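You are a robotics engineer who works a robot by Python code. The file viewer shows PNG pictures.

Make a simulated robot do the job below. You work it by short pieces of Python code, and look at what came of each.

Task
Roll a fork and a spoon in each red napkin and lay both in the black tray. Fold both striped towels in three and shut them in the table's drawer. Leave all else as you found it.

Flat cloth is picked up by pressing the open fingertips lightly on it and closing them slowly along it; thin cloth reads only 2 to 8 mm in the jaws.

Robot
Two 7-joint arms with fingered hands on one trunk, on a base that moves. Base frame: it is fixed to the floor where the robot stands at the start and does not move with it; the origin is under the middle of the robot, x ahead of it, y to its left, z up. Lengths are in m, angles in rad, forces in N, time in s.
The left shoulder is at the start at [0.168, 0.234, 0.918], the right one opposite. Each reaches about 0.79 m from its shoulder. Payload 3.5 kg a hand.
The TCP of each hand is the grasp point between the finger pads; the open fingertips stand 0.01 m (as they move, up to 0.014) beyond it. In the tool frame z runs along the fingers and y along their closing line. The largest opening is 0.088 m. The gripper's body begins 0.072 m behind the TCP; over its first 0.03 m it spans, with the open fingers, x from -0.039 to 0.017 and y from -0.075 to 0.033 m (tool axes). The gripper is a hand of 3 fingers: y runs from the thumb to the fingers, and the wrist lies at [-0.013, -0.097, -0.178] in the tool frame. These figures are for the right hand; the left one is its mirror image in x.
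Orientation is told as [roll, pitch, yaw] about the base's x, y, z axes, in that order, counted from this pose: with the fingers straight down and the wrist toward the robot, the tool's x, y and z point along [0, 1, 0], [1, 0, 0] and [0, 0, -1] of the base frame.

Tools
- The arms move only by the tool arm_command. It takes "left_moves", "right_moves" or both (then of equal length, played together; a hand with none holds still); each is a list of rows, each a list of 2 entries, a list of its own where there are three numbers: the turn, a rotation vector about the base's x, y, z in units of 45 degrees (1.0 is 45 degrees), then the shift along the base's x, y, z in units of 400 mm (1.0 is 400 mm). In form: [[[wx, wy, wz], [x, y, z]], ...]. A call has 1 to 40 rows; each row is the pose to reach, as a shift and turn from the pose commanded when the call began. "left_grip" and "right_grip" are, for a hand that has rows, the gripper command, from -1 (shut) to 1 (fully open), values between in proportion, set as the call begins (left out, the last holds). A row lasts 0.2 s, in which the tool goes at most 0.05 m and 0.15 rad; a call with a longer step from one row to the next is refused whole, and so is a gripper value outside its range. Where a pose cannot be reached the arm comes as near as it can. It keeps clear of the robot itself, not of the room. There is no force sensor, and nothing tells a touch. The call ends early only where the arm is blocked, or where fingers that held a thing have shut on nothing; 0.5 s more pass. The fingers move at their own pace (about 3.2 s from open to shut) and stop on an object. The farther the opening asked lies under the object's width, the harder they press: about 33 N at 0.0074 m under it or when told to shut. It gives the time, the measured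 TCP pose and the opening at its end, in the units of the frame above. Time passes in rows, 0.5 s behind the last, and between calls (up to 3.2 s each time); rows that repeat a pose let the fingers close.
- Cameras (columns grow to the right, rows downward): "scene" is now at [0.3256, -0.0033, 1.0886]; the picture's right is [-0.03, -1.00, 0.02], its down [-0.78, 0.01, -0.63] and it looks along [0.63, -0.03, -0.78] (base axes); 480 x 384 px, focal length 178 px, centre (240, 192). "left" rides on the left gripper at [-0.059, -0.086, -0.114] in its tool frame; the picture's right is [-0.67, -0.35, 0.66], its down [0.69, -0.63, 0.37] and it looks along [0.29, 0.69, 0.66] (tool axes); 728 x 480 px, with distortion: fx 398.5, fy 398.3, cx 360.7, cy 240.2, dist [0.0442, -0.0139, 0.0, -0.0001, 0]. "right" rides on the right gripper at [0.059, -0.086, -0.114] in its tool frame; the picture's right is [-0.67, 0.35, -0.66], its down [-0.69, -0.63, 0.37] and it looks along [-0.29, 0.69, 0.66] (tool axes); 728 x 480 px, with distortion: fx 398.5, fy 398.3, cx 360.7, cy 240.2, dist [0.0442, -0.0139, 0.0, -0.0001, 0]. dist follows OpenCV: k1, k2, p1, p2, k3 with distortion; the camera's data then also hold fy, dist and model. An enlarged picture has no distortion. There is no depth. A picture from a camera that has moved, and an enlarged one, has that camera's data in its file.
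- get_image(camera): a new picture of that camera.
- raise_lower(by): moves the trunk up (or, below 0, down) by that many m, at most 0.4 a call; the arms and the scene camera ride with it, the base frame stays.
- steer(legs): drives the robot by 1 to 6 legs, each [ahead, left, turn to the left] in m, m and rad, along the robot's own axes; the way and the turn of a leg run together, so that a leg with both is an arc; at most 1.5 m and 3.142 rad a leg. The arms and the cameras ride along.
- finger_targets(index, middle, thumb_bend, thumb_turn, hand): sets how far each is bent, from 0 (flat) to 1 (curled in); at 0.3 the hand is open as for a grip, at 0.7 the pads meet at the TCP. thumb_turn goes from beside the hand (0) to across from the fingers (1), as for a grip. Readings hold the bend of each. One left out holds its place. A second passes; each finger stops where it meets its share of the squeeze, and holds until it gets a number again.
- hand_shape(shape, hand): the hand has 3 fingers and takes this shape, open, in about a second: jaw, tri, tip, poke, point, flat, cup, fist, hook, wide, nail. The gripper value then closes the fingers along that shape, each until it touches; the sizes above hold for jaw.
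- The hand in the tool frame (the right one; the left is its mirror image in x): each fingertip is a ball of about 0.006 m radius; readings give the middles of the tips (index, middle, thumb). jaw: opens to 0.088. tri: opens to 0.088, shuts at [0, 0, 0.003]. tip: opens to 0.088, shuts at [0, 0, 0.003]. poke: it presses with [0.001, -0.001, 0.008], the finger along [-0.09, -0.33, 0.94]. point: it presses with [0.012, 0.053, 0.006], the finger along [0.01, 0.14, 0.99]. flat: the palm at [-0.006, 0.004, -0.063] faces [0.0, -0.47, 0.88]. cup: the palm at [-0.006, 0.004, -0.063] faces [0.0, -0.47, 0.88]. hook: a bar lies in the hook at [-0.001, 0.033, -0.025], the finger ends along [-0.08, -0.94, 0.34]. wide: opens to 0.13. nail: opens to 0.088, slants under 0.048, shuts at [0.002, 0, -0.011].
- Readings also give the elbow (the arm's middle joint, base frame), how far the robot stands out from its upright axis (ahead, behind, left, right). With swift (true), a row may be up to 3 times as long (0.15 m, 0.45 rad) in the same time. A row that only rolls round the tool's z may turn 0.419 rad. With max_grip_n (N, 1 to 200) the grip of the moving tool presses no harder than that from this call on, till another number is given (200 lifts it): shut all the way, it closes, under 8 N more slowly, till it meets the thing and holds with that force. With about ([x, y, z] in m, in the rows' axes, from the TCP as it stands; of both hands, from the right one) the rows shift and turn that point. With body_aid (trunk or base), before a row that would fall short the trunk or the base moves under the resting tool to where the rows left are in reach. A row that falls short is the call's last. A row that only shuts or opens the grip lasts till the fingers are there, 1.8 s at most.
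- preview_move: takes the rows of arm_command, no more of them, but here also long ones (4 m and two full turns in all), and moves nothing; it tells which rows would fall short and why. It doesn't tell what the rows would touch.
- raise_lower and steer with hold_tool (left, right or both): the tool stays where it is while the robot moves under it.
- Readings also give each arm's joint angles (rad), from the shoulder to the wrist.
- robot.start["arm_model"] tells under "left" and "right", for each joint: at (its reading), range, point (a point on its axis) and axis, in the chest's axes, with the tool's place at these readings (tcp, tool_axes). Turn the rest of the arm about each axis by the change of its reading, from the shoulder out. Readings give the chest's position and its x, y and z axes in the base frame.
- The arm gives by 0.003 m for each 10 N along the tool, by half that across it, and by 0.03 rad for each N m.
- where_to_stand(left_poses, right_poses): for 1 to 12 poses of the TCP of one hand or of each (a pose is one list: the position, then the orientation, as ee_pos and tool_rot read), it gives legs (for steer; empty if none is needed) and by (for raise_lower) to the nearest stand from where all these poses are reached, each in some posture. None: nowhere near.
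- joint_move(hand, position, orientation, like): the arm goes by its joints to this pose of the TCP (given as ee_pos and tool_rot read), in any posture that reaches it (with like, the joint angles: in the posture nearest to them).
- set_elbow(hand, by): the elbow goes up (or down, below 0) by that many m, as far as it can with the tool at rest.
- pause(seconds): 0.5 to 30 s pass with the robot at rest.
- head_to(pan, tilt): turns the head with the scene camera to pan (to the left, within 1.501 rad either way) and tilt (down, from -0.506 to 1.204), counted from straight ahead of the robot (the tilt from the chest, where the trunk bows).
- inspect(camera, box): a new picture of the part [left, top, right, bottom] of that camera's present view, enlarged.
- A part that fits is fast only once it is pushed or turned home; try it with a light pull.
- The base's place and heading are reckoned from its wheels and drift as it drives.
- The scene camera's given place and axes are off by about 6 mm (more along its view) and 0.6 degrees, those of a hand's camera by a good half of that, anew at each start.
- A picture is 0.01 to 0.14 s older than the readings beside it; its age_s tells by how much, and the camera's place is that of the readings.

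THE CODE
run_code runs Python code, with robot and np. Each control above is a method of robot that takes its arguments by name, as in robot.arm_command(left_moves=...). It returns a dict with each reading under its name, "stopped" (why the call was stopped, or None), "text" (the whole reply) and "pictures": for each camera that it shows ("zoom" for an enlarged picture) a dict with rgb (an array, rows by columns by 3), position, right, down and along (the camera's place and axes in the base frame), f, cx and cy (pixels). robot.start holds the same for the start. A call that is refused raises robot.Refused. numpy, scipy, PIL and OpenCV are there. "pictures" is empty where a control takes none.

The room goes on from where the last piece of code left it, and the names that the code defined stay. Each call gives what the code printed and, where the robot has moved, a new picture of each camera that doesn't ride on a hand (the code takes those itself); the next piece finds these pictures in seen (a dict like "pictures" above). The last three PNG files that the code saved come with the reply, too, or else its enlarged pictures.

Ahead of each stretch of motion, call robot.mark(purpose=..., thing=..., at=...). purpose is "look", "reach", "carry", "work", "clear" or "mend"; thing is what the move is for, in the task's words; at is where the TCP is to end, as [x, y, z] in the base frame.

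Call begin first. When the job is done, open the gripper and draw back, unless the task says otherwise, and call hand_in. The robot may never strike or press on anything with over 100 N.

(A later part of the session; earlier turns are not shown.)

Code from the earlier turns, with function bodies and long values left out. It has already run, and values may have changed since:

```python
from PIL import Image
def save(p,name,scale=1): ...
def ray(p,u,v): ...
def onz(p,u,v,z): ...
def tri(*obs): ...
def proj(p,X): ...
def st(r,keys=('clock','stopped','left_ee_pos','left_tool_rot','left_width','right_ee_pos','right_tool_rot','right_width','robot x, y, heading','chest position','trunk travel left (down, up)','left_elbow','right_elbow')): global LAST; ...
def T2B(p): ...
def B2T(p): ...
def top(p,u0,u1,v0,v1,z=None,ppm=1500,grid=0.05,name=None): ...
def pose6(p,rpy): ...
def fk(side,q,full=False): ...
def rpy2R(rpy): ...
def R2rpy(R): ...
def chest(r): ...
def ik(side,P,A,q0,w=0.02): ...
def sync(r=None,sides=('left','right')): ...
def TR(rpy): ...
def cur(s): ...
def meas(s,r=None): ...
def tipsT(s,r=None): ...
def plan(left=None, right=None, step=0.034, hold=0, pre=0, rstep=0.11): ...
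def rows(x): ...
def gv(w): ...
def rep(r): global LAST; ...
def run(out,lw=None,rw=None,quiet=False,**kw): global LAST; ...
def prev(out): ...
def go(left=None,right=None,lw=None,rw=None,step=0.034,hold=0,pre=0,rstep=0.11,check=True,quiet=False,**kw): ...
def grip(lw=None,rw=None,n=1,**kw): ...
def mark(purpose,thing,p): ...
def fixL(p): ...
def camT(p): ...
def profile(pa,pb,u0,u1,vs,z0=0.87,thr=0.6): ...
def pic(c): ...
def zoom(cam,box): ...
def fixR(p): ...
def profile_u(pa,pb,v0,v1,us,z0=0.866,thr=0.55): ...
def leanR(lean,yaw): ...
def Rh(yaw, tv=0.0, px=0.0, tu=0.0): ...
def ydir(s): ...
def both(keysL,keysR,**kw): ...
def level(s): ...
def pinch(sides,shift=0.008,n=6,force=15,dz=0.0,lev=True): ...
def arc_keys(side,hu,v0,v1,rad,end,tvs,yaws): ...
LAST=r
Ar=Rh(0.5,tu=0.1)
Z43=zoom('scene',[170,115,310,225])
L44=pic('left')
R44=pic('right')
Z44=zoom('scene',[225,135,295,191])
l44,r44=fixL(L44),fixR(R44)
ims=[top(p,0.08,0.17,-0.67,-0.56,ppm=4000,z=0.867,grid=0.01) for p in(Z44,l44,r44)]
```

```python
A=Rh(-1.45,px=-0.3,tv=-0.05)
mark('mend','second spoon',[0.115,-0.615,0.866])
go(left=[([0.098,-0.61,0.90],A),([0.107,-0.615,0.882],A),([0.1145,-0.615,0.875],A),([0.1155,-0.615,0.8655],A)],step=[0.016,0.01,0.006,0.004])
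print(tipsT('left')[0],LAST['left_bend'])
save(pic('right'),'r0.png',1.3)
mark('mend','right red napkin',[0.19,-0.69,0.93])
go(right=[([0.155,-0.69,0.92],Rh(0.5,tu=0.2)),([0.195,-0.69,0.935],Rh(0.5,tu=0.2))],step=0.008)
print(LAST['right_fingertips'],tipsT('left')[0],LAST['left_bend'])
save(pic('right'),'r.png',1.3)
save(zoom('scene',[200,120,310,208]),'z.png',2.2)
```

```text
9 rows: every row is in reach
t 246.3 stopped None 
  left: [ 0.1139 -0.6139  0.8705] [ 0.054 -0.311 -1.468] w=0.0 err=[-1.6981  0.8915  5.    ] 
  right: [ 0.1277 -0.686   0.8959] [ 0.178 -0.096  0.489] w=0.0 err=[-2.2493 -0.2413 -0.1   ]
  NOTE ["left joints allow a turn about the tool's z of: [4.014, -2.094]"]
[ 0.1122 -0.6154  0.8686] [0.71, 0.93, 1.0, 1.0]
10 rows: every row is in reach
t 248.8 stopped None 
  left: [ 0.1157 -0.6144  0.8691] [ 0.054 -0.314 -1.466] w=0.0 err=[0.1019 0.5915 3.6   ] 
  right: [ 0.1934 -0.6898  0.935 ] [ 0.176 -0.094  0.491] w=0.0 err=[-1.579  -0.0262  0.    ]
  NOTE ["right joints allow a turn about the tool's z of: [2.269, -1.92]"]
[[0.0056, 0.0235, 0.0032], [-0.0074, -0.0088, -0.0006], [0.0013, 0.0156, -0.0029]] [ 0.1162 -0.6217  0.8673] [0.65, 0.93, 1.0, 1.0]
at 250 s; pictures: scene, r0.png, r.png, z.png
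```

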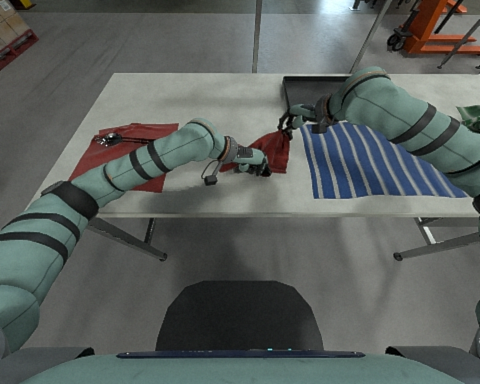

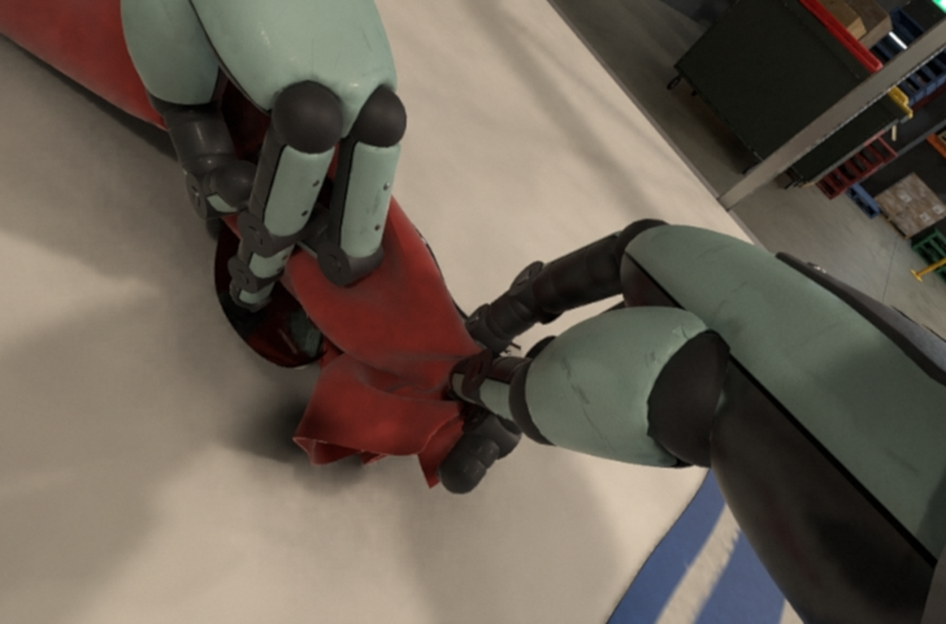

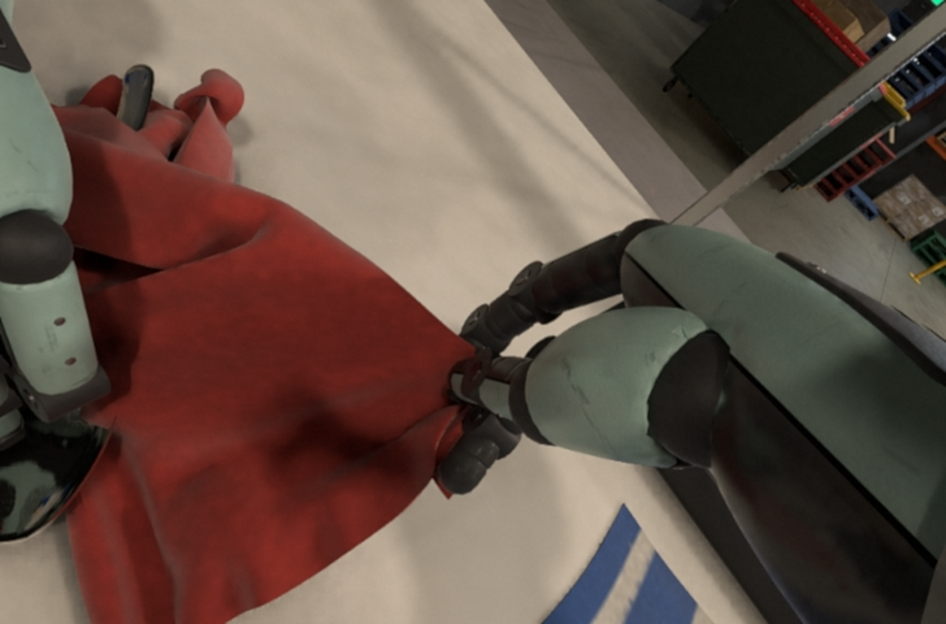

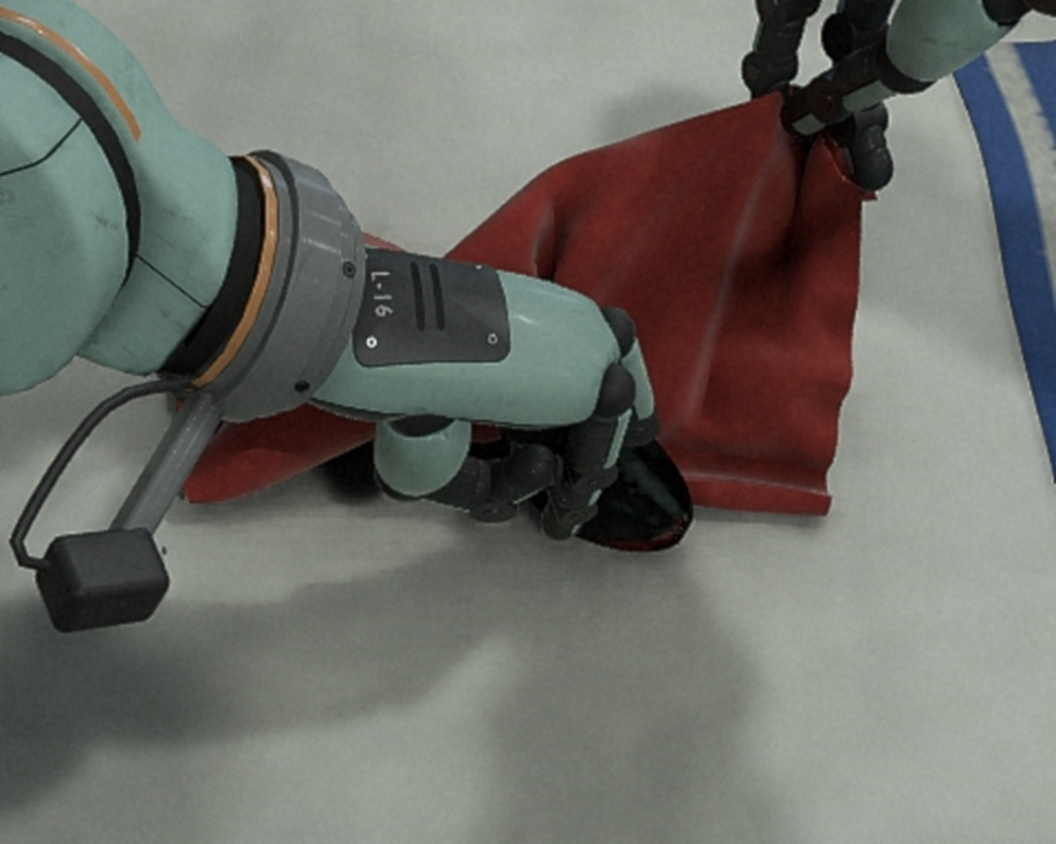

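```python
mark('mend','second spoon',[0.095,-0.60,0.92])
go(left=[([0.108,-0.613,0.885],A),([0.085,-0.60,0.925],A)],step=0.018)
L45=pic('left');R45=pic('right');save(L45,'l.png',1.5);save(R45,'r.png',1.3)
Z45=zoom('scene',[225,130,295,186]);save(Z45,'z.png',2.2)
```

```text
4 rows: every row is in reach
t 251.0 stopped None 
  left: [ 0.0848 -0.5991  0.9252] [ 0.054 -0.305 -1.466] w=0.0 err=[-0.2784  0.8904  0.2   ] 
  right: [ 0.1939 -0.6902  0.9354] [ 0.178 -0.096  0.489] w=0.0 err=[-1.079  -0.3262  0.4   ]
  NOTE ["left joints allow a turn about the tool's z of: [4.363, -1.745]"]
at 251 s; pictures: scene, l.png, r.png, z.png
```

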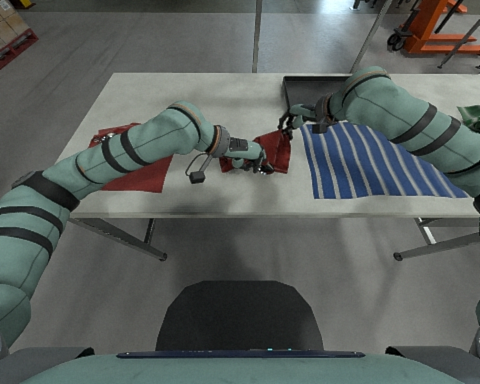

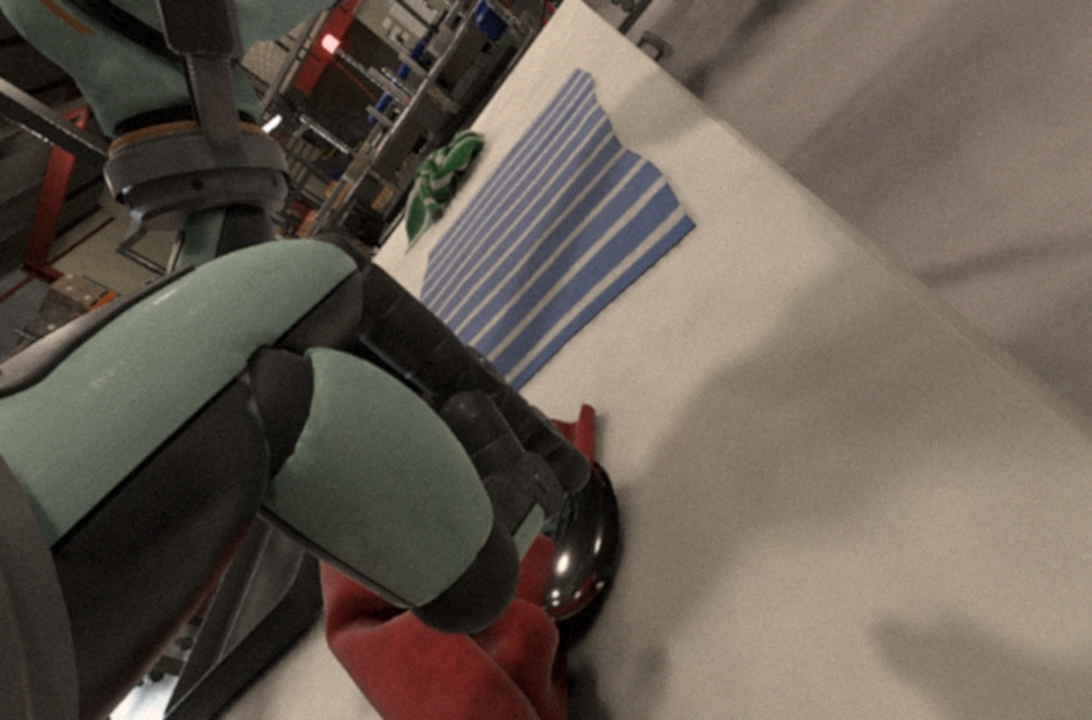

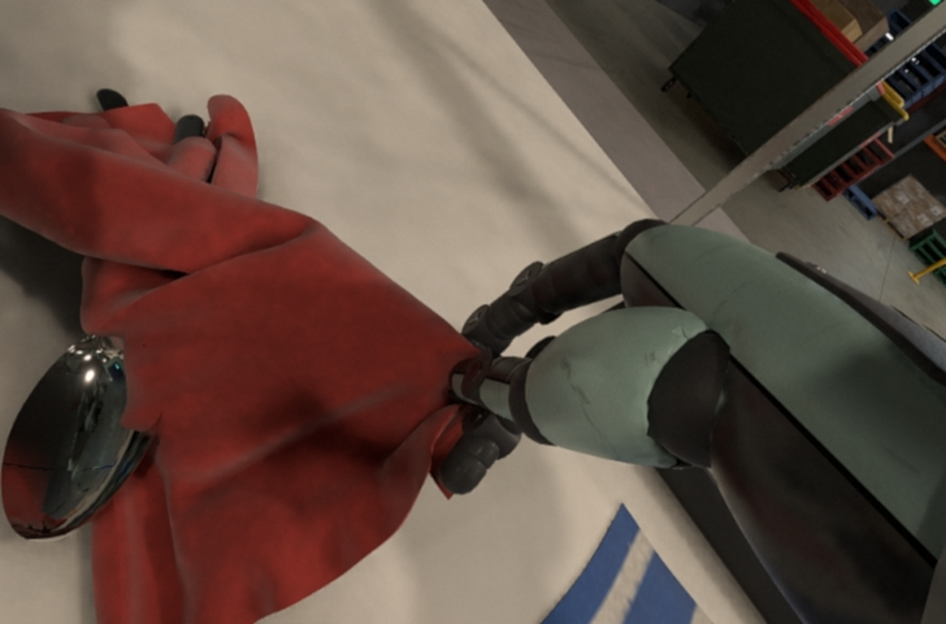

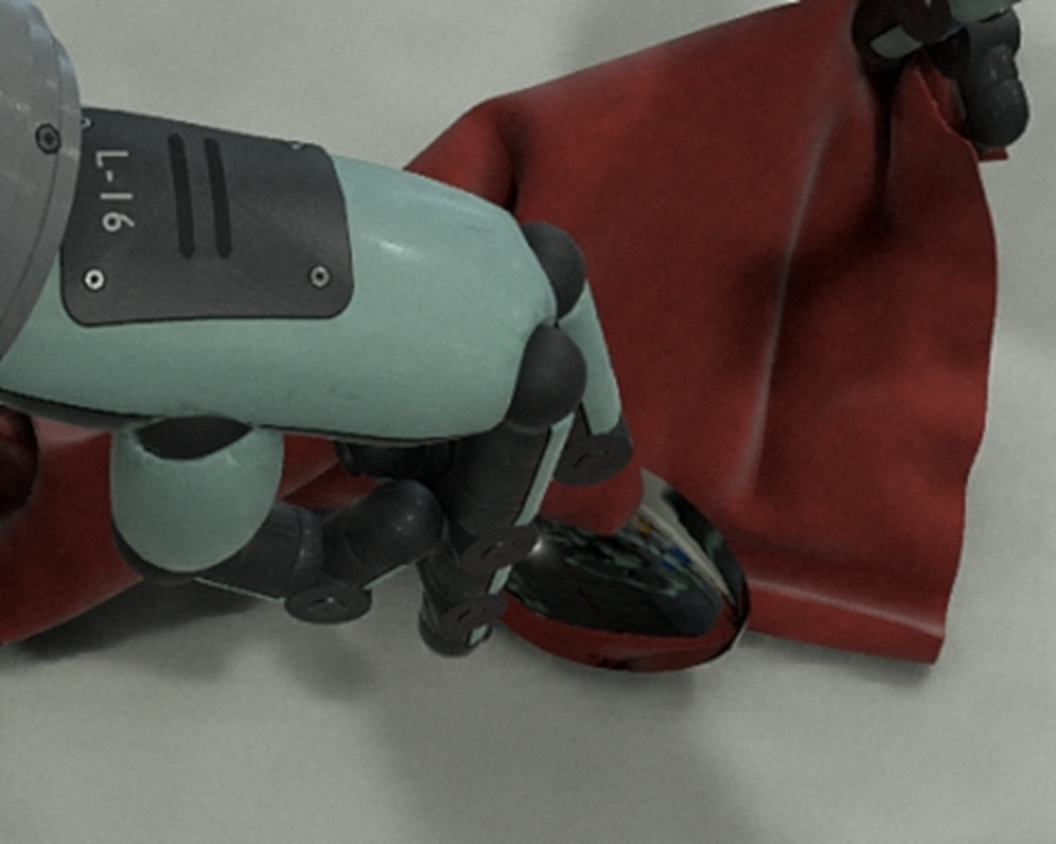

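```python
l45,r45=fixL(L45),fixR(R45)
ims=[top(p,0.08,0.18,-0.68,-0.57,ppm=4000,z=0.874,grid=0.01) for p in(Z45,l45,r45)]
Image.fromarray(np.hstack(ims)).save('a.png')
print(B2T(onz(r45,190/1.3,120/1.3,0.87)),B2T(onz(r45,105/1.3,92/1.3,0.865)))
```

```text
[ 0.2166 -0.4997  0.87  ] [ 0.1897 -0.4799  0.865 ]
at 251 s; pictures: a.png
```

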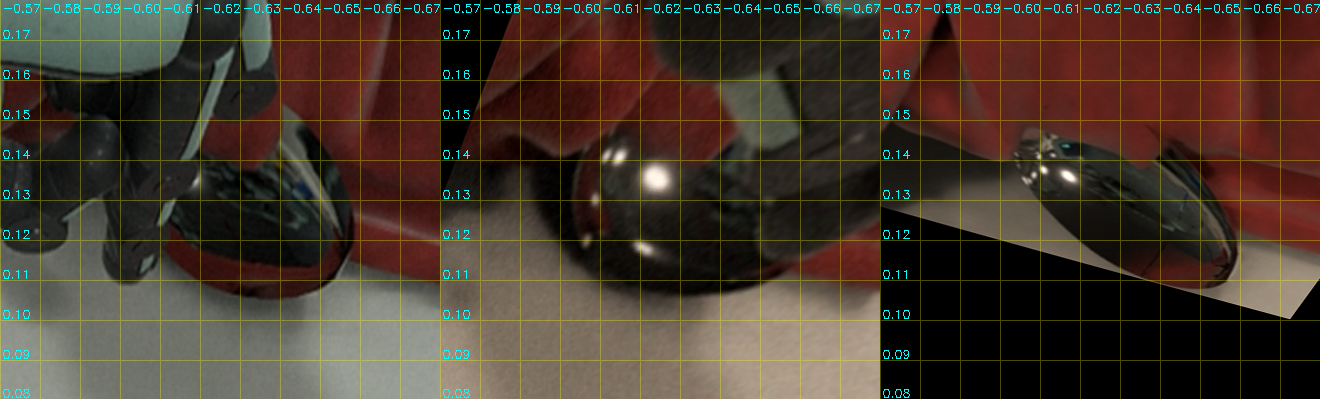

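```python
p=pic('scene'); save(p,'s.png',2)
pl=pic('left'); save(pl,'l.png',1)
pr=pic('right'); save(pr,'r.png',1)
```

```text
at 251 s; pictures: s.png, l.png, r.png
```

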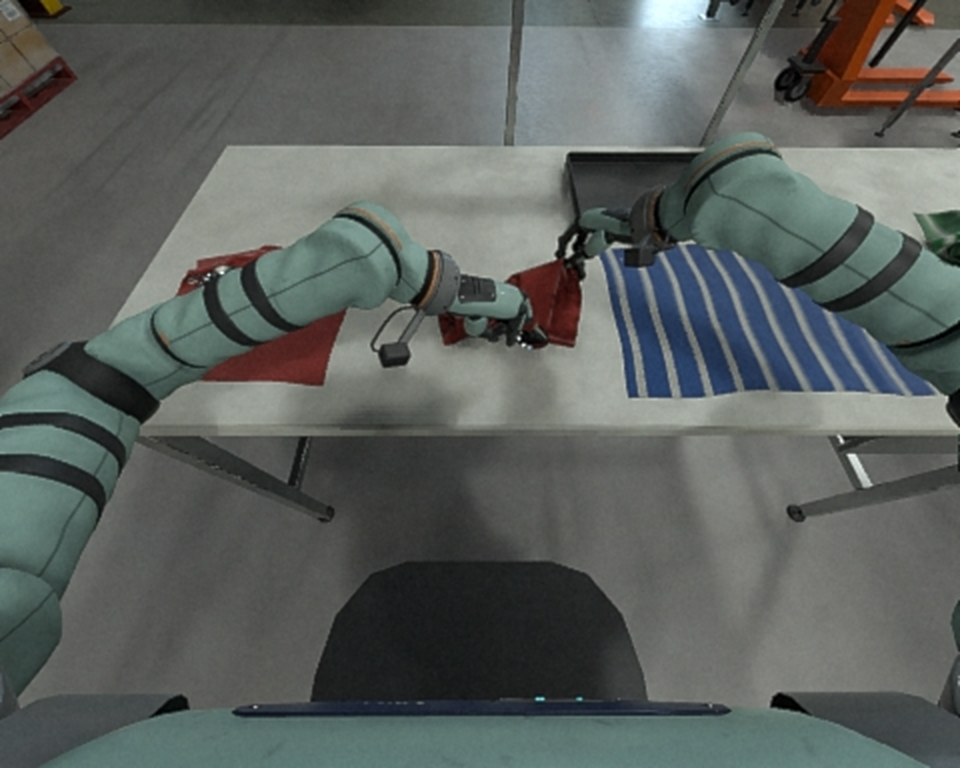

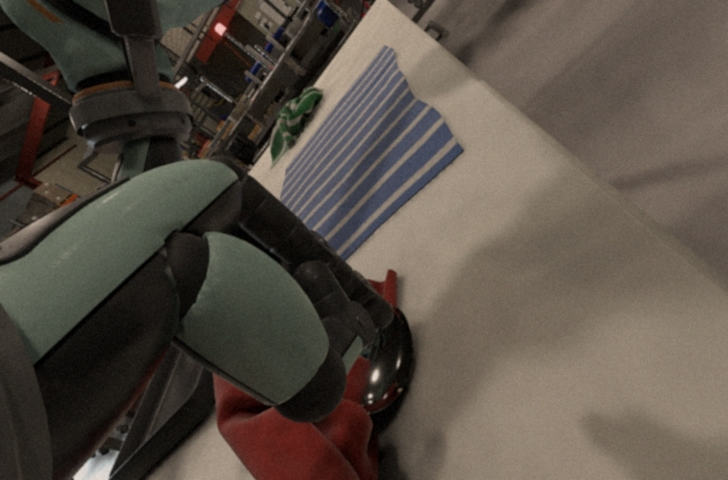

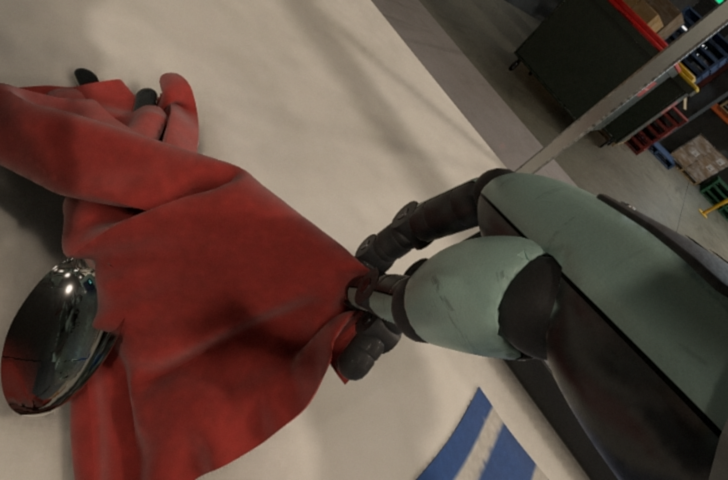

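```python
z=zoom('scene',[205,115,305,195]); save(z,'z.png',1)
top(fixR(pr),0.05,0.3,-0.75,-0.42,z=0.868,ppm=2400,name='t.png')
print(cur('left'),cur('right'))
print(tipsT('left'),tipsT('right'))
print(LAST['text'])
```

```text
(array([ 0.085, -0.6  ,  0.925]), array([ 0.052 , -0.3056, -1.4655])) (array([ 0.195, -0.69 ,  0.935]), array([ 0.1761, -0.0954,  0.4916]))
[[ 0.0833 -0.5985  0.9231]
 [ 0.0894 -0.5838  0.9617]
 [ 0.0771 -0.5871  0.9565]] [[ 0.2121 -0.6745  0.9359]
 [ 0.1897 -0.7008  0.9338]
 [ 0.207  -0.6824  0.94  ]]
clock: 251.0
left_ee_pos: [0.6146, 0.7731, 0.9252]
left_tool_rot: [0.054, -0.305, -1.351]
left_width: 0.0
left_shape: poke
left_bend: [0.72, 0.93, 1.0, 1.0]
left_fingertips: [[-0.0016, -0.0013, 0.0017], [0.0083, -0.0031, -0.0389], [-0.0046, -0.0027, -0.034]]
left_joint angles: [1.141, 0.724, -0.827, 2.002, 1.623, -1.091, 0.143]
left_elbow: [0.463, 1.165, 0.989]
right_ee_pos: [0.7334, 0.6951, 0.9354]
right_tool_rot: [0.178, -0.096, 0.604]
right_width: 0.0
right_shape: jaw
right_bend: [0.54, 0.75, 0.7, 1.0]
right_fingertips: [[0.0049, 0.0234, 0.0027], [-0.0074, -0.0088, -0.0006], [0.0013, 0.0156, -0.0029]]
right_joint angles: [1.127, 1.059, -0.74, 1.925, 1.515, -1.258, 0.956]
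right_elbow: [0.515, 0.355, 1.042]
left joints allow a turn about the tool's z of: [4.363, -1.745]
trunk travel left (down, up): [-0.183, 0.272]
robot x, y, heading: [0.1731, 0.762, 0.109]
stands out: [0.59, 0.23, 0.44, 0.52]
chest position: [0.2017, 0.7676, 1.1033]
chest axes: [[0.9743, 0.1078, -0.1976], [-0.1099, 0.9939, 0.0004], [0.1965, 0.0213, 0.9803]]
head pan, tilt: [0.0, 0.852]
at 251 s; pictures: z.png, t.png
```

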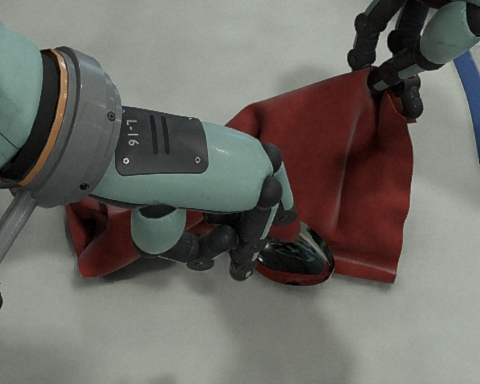

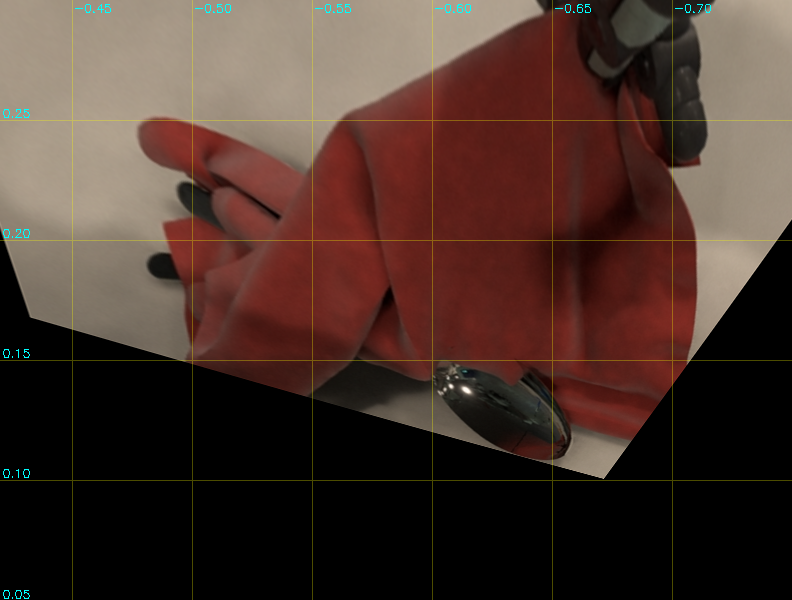

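```python
A=Rh(-1.45,px=-0.3,tv=-0.05)
mark('mend','spoon',[0.131,-0.633,0.867])
r=go(left=[([0.125,-0.630,0.90],A),([0.131,-0.634,0.867],A)],step=[0.03,0.012])
z=zoom('scene',[205,115,305,195]); save(z,'z.png',1)
pr=pic('right'); save(pr,'r.png',1)
print(tipsT('left'))
```

```text
5 rows: every row is in reach
t 252.5 stopped None 
  left: [ 0.1301 -0.633   0.8703] [ 0.054 -0.311 -1.468] w=0.0 err=[-0.9759  0.8875  3.3   ] 
  right: [ 0.1929 -0.69    0.9357] [ 0.176 -0.096  0.489] w=0.0 err=[-2.079  -0.2262  0.7   ]
  NOTE ["left joints allow a turn about the tool's z of: [2.967, -2.094]"]
[[ 0.1286 -0.6325  0.8682]
 [ 0.1348 -0.6175  0.9068]
 [ 0.1224 -0.6209  0.9016]]
at 252 s; pictures: scene, z.png, r.png
```

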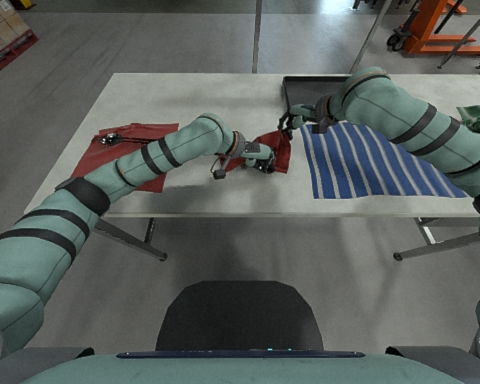

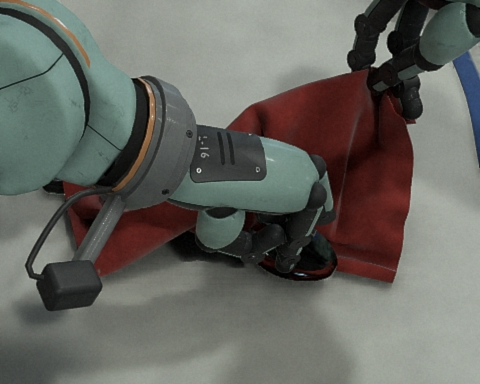

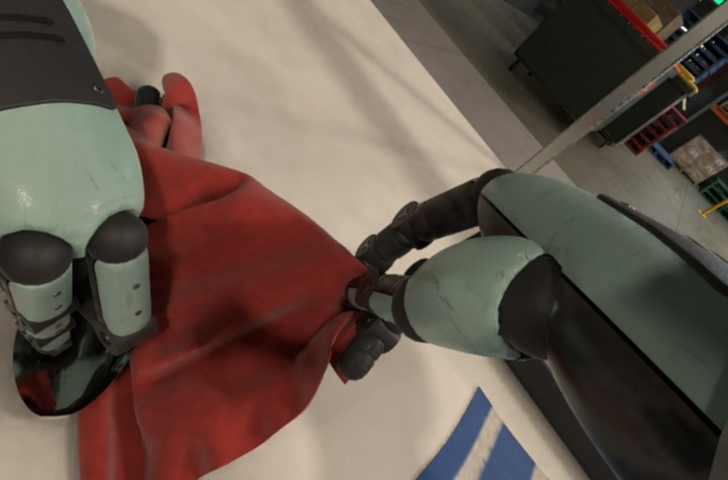

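```python
mark('mend','red napkin',[0.32,-0.60,1.0])
B=Rh(0.6,tu=0.2)
r=go(right=[([0.25,-0.665,0.965],B),([0.32,-0.60,1.0],B)],step=0.02)
z=zoom('scene',[195,85,315,195]); save(z,'z.png',1.6)
pr=pic('right'); save(pr,'r.png',1)
pl=pic('left'); save(pl,'l.png',1)
```

```text
9 rows: every row is in reach
t 254.9 stopped None 
  left: [ 0.1309 -0.6338  0.8682] [ 0.052 -0.309 -1.466] w=0.0 err=[-0.0759  0.1875  1.2   ] 
  right: [ 0.3188 -0.6002  1.    ] [ 0.164 -0.113  0.585] w=0.0 err=[-1.1261 -0.3751  0.    ]
  NOTE ["right joints allow a turn about the tool's z of: [1.745, -0.698]"]
at 255 s; pictures: scene, z.png, r.png, l.png
```

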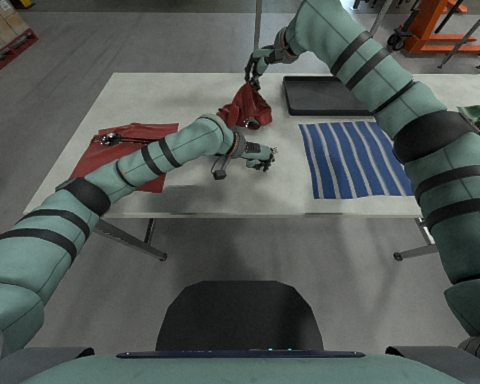

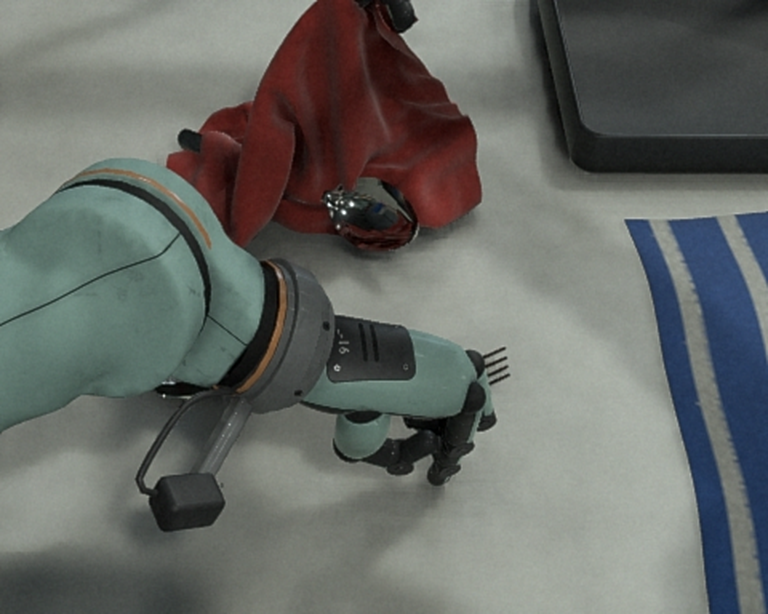

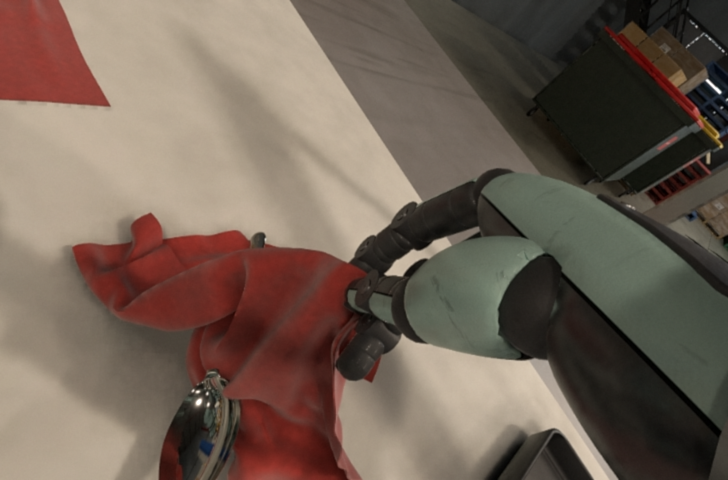

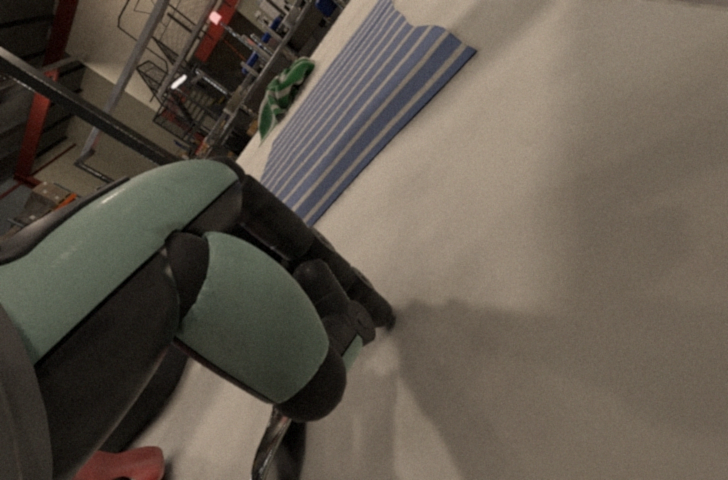

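```python
z=zoom('scene',[212,80,282,136]); save(z,'z.png',2)
zr=zoom('right',[60,180,420,480]); save(zr,'r.png',1.3)
top(z,0.15,0.45,-0.72,-0.45,z=0.872,ppm=2600,name='t.png')
```

```text
at 255 s; pictures: z.png, r.png, t.png
```

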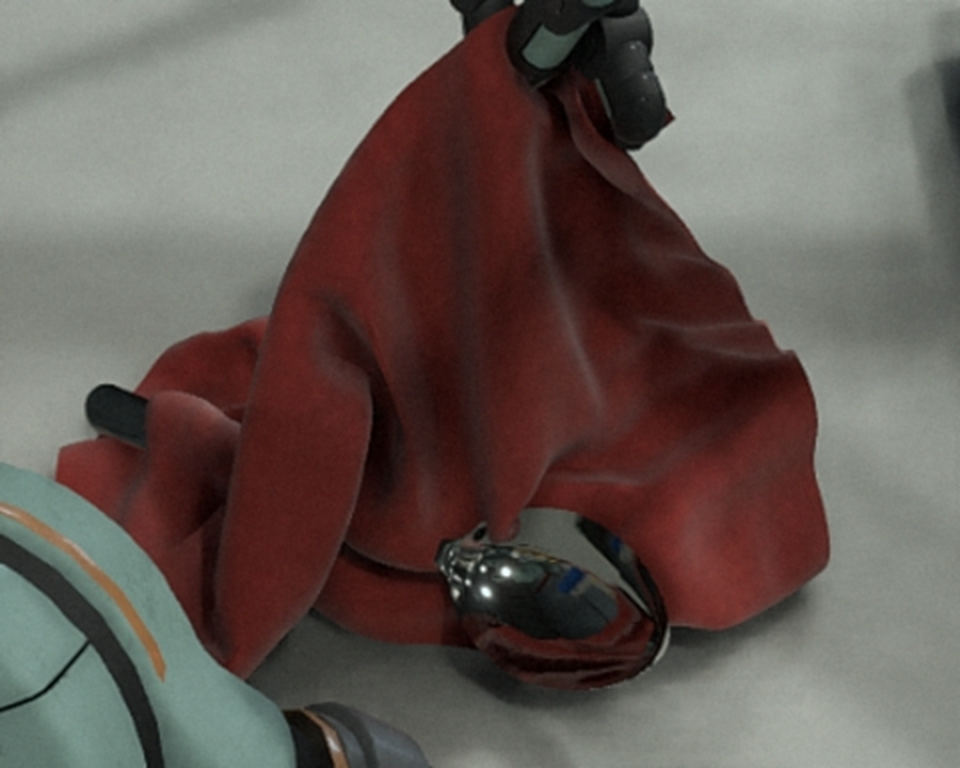

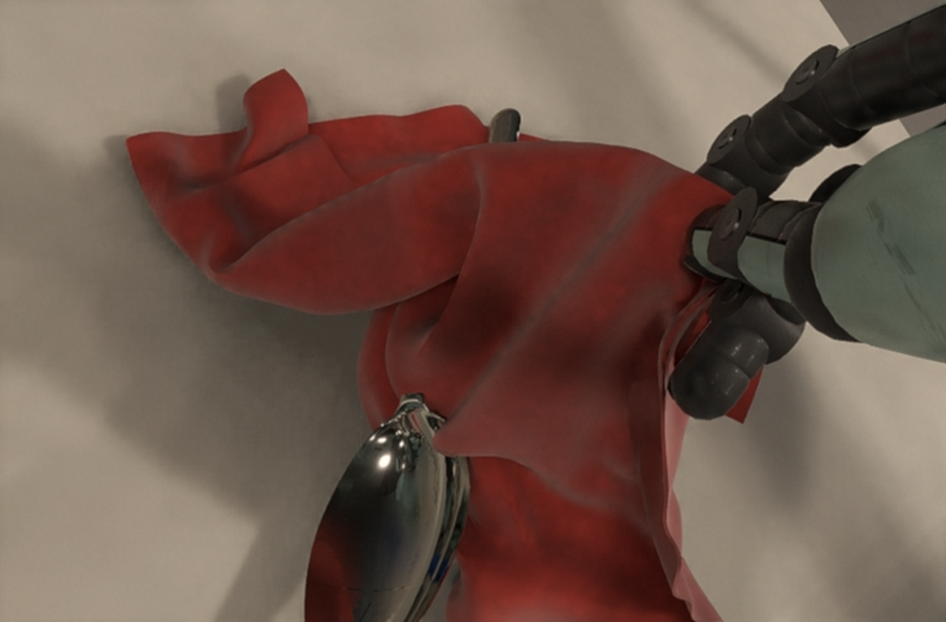

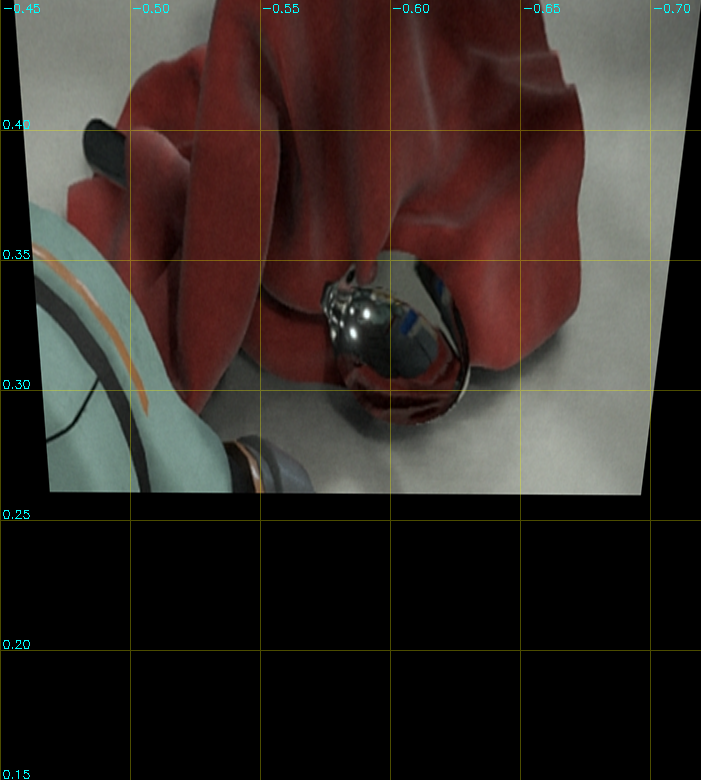

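```python
zrf=fixR(zr)
for a,b in [((443,557),(412,400)),((92,398),(508,112)),((505,540),(438,445))]:
    t=tri((z,a[0]/2,a[1]/2),(zrf,b[0]/1.3,b[1]/1.3)); print(t, B2T(t[0] if isinstance(t,tuple) else t))
```

```text
(array([0.8442, 0.8236, 0.8846]), [0.0005, 0.0005]) [ 0.3187 -0.5753  0.8846]
(array([0.9158, 0.9249, 0.8703]), [0.0004, 0.0004]) [ 0.4014 -0.4829  0.8703]
(array([0.8452, 0.8088, 0.8901]), [0.0004, 0.0004]) [ 0.318  -0.5901  0.8901]
at 255 s; pictures: none, as the robot has not moved
```

```python
mark('mend','spoon',[0.27,-0.57,0.96])
B=Rh(1.2,tu=0.2)
r=go(left=[([0.128,-0.625,0.91],A),([0.14,-0.57,0.96],Rh(-0.73))],right=[([0.315,-0.60,0.985],Rh(0.8,tu=0.2)),([0.295,-0.60,0.955],B)],quiet=True)
r=robot.hand_shape(shape='jaw',hand='left'); LAST=r
r=robot.steer(legs=[[0.125,0,0]]); LAST=r; sync(); rep(r)
print(r['robot x, y, heading'] if 'robot x, y, heading' in r else r['text'])
z=zoom('scene',[200,95,320,191]); save(z,'z.png',2)
pr=pic('right'); save(pr,'r.png',1)
pl=pic('left'); save(pl,'l.png',1)
```

```text
10 rows: every row is in reach
t 261.4 stopped None 
  left: [ 0.2616 -0.5728  0.9599] [-0.002 -0.003 -0.733] w=0.0815 err=[0. 0. 0.] 
  right: [ 0.4164 -0.6022  0.9552] [ 0.075 -0.187  1.192] w=0.0 err=[0. 0. 0.]
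[0.2895, 0.7769, 0.103]
at 263 s; pictures: scene, z.png, r.png, l.png
```

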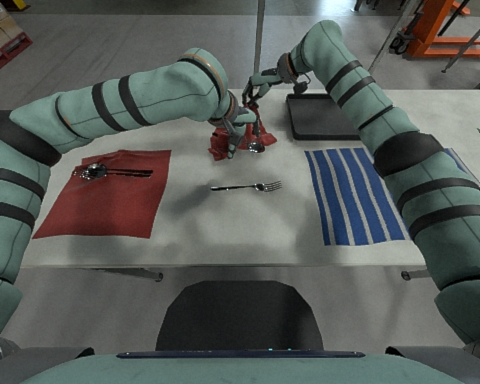

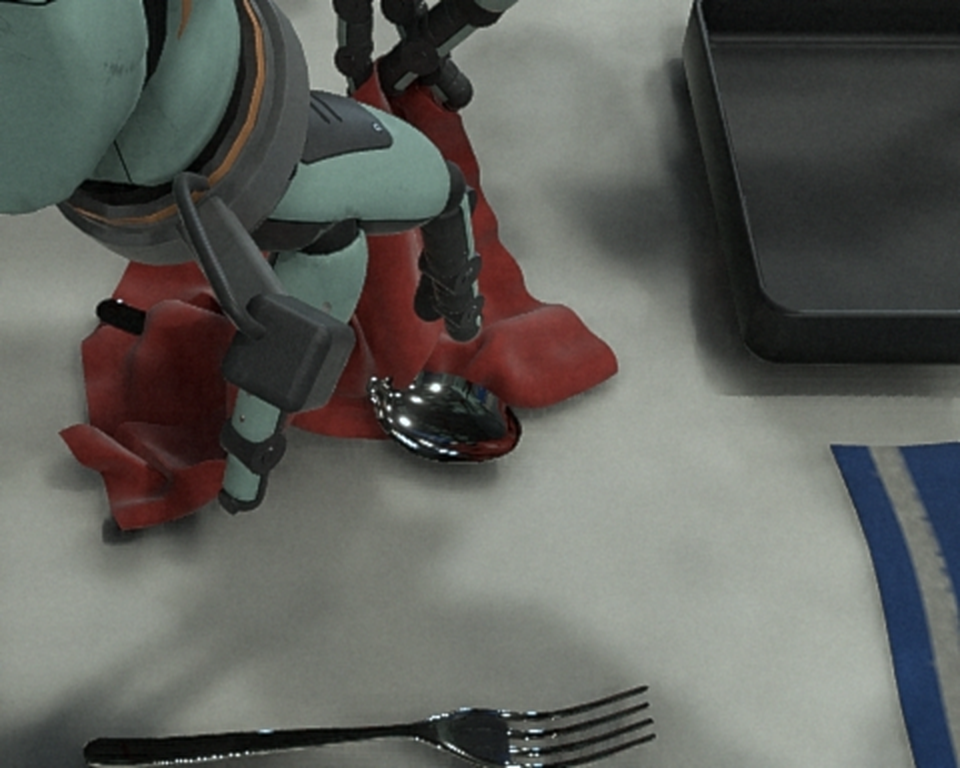

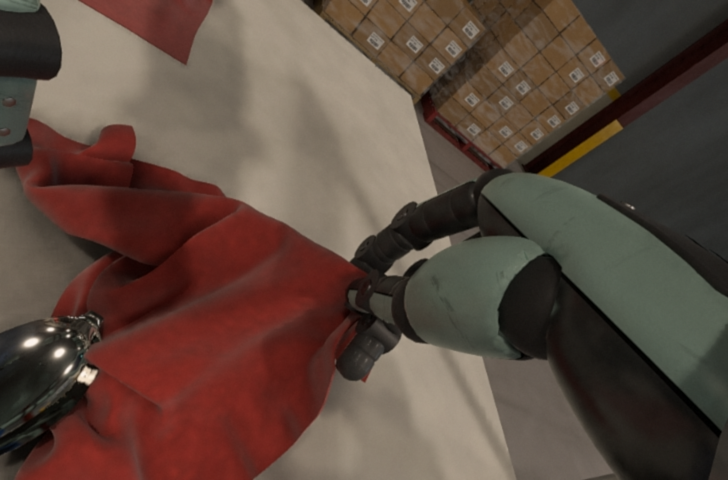

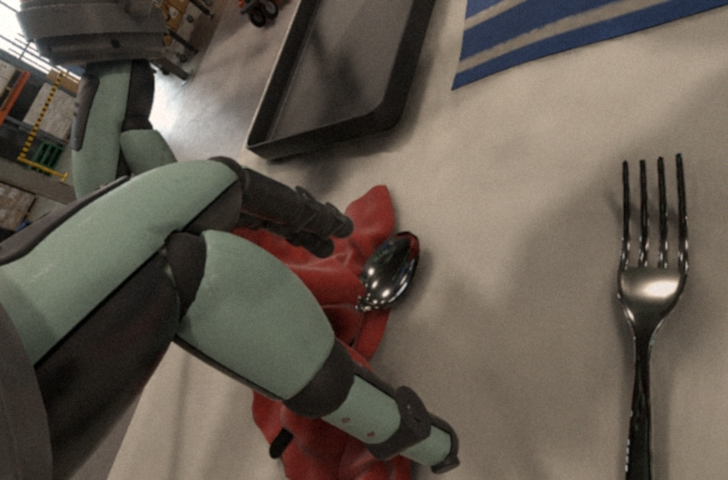

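```python
zl=zoom('left',[250,180,490,480]); save(zl,'l.png',1.6)
zlf=fixL(zl)
a=top(z,0.25,0.45,-0.70,-0.45,z=0.872,ppm=2400)
b=top(zlf,0.25,0.45,-0.70,-0.45,z=0.872,ppm=2400)
Image.fromarray(np.hstack([a,b])).save('t.png')
for a,b in [((520,432),(410,233)),((372,385),(358,308))]:
    t=tri((z,a[0]/2,a[1]/2),(fixL(pl),b[0],b[1])); print(t, B2T(t[0]))
```

```text
(array([0.8515, 0.761 , 0.8794]), [0.0003, 0.0003]) [ 0.3188 -0.6383  0.8794]
(array([0.866 , 0.8186, 0.8847]), [0.0014, 0.0014]) [ 0.3398 -0.5827  0.8847]
at 265 s; pictures: l.png, t.png
```

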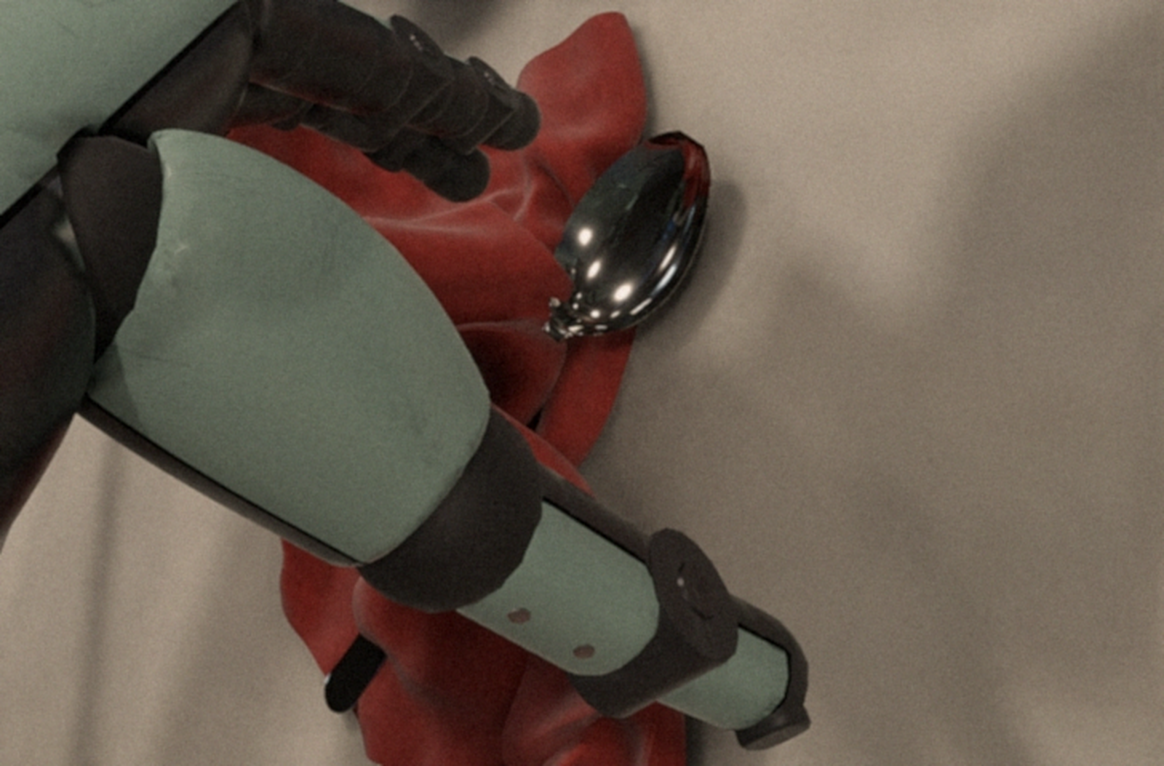

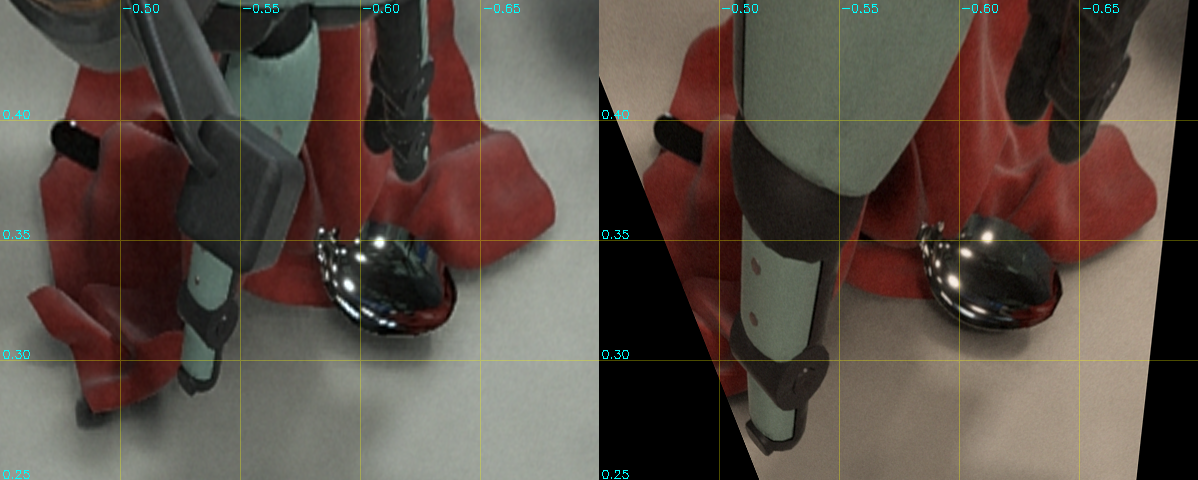

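```python
mark('mend','spoon',[0.326,-0.613,0.879])
G=Rh(-0.42)
r=go(left=[([0.312,-0.607,0.925],G),([0.325,-0.613,0.879],G)],lw=0.054,step=[0.02,0.012])
z=zoom('scene',[215,110,295,174]); save(z,'z.png',2)
pr=pic('right'); save(pr,'r.png',1)
pl=pic('left'); save(pl,'l.png',1)
print(tipsT('left'))
```

```text
8 rows: every row is in reach
t 267.5 stopped None 
  left: [ 0.3256 -0.6124  0.8789] [ 0.     0.    -0.422] w=0.0526 err=[ 0.5152  0.6653 -0.1   ] 
  right: [ 0.4166 -0.6027  0.9547] [ 0.075 -0.187  1.192] w=0.0 err=[ 0.3 -0.4 -0.5]
  NOTE ["left joints allow a turn about the tool's z of: [1.745, -1.396]"]
[[ 0.354  -0.6294  0.8757]
 [ 0.3597 -0.6182  0.8748]
 [ 0.2956 -0.5989  0.8772]]
at 267 s; pictures: scene, z.png, r.png, l.png
```

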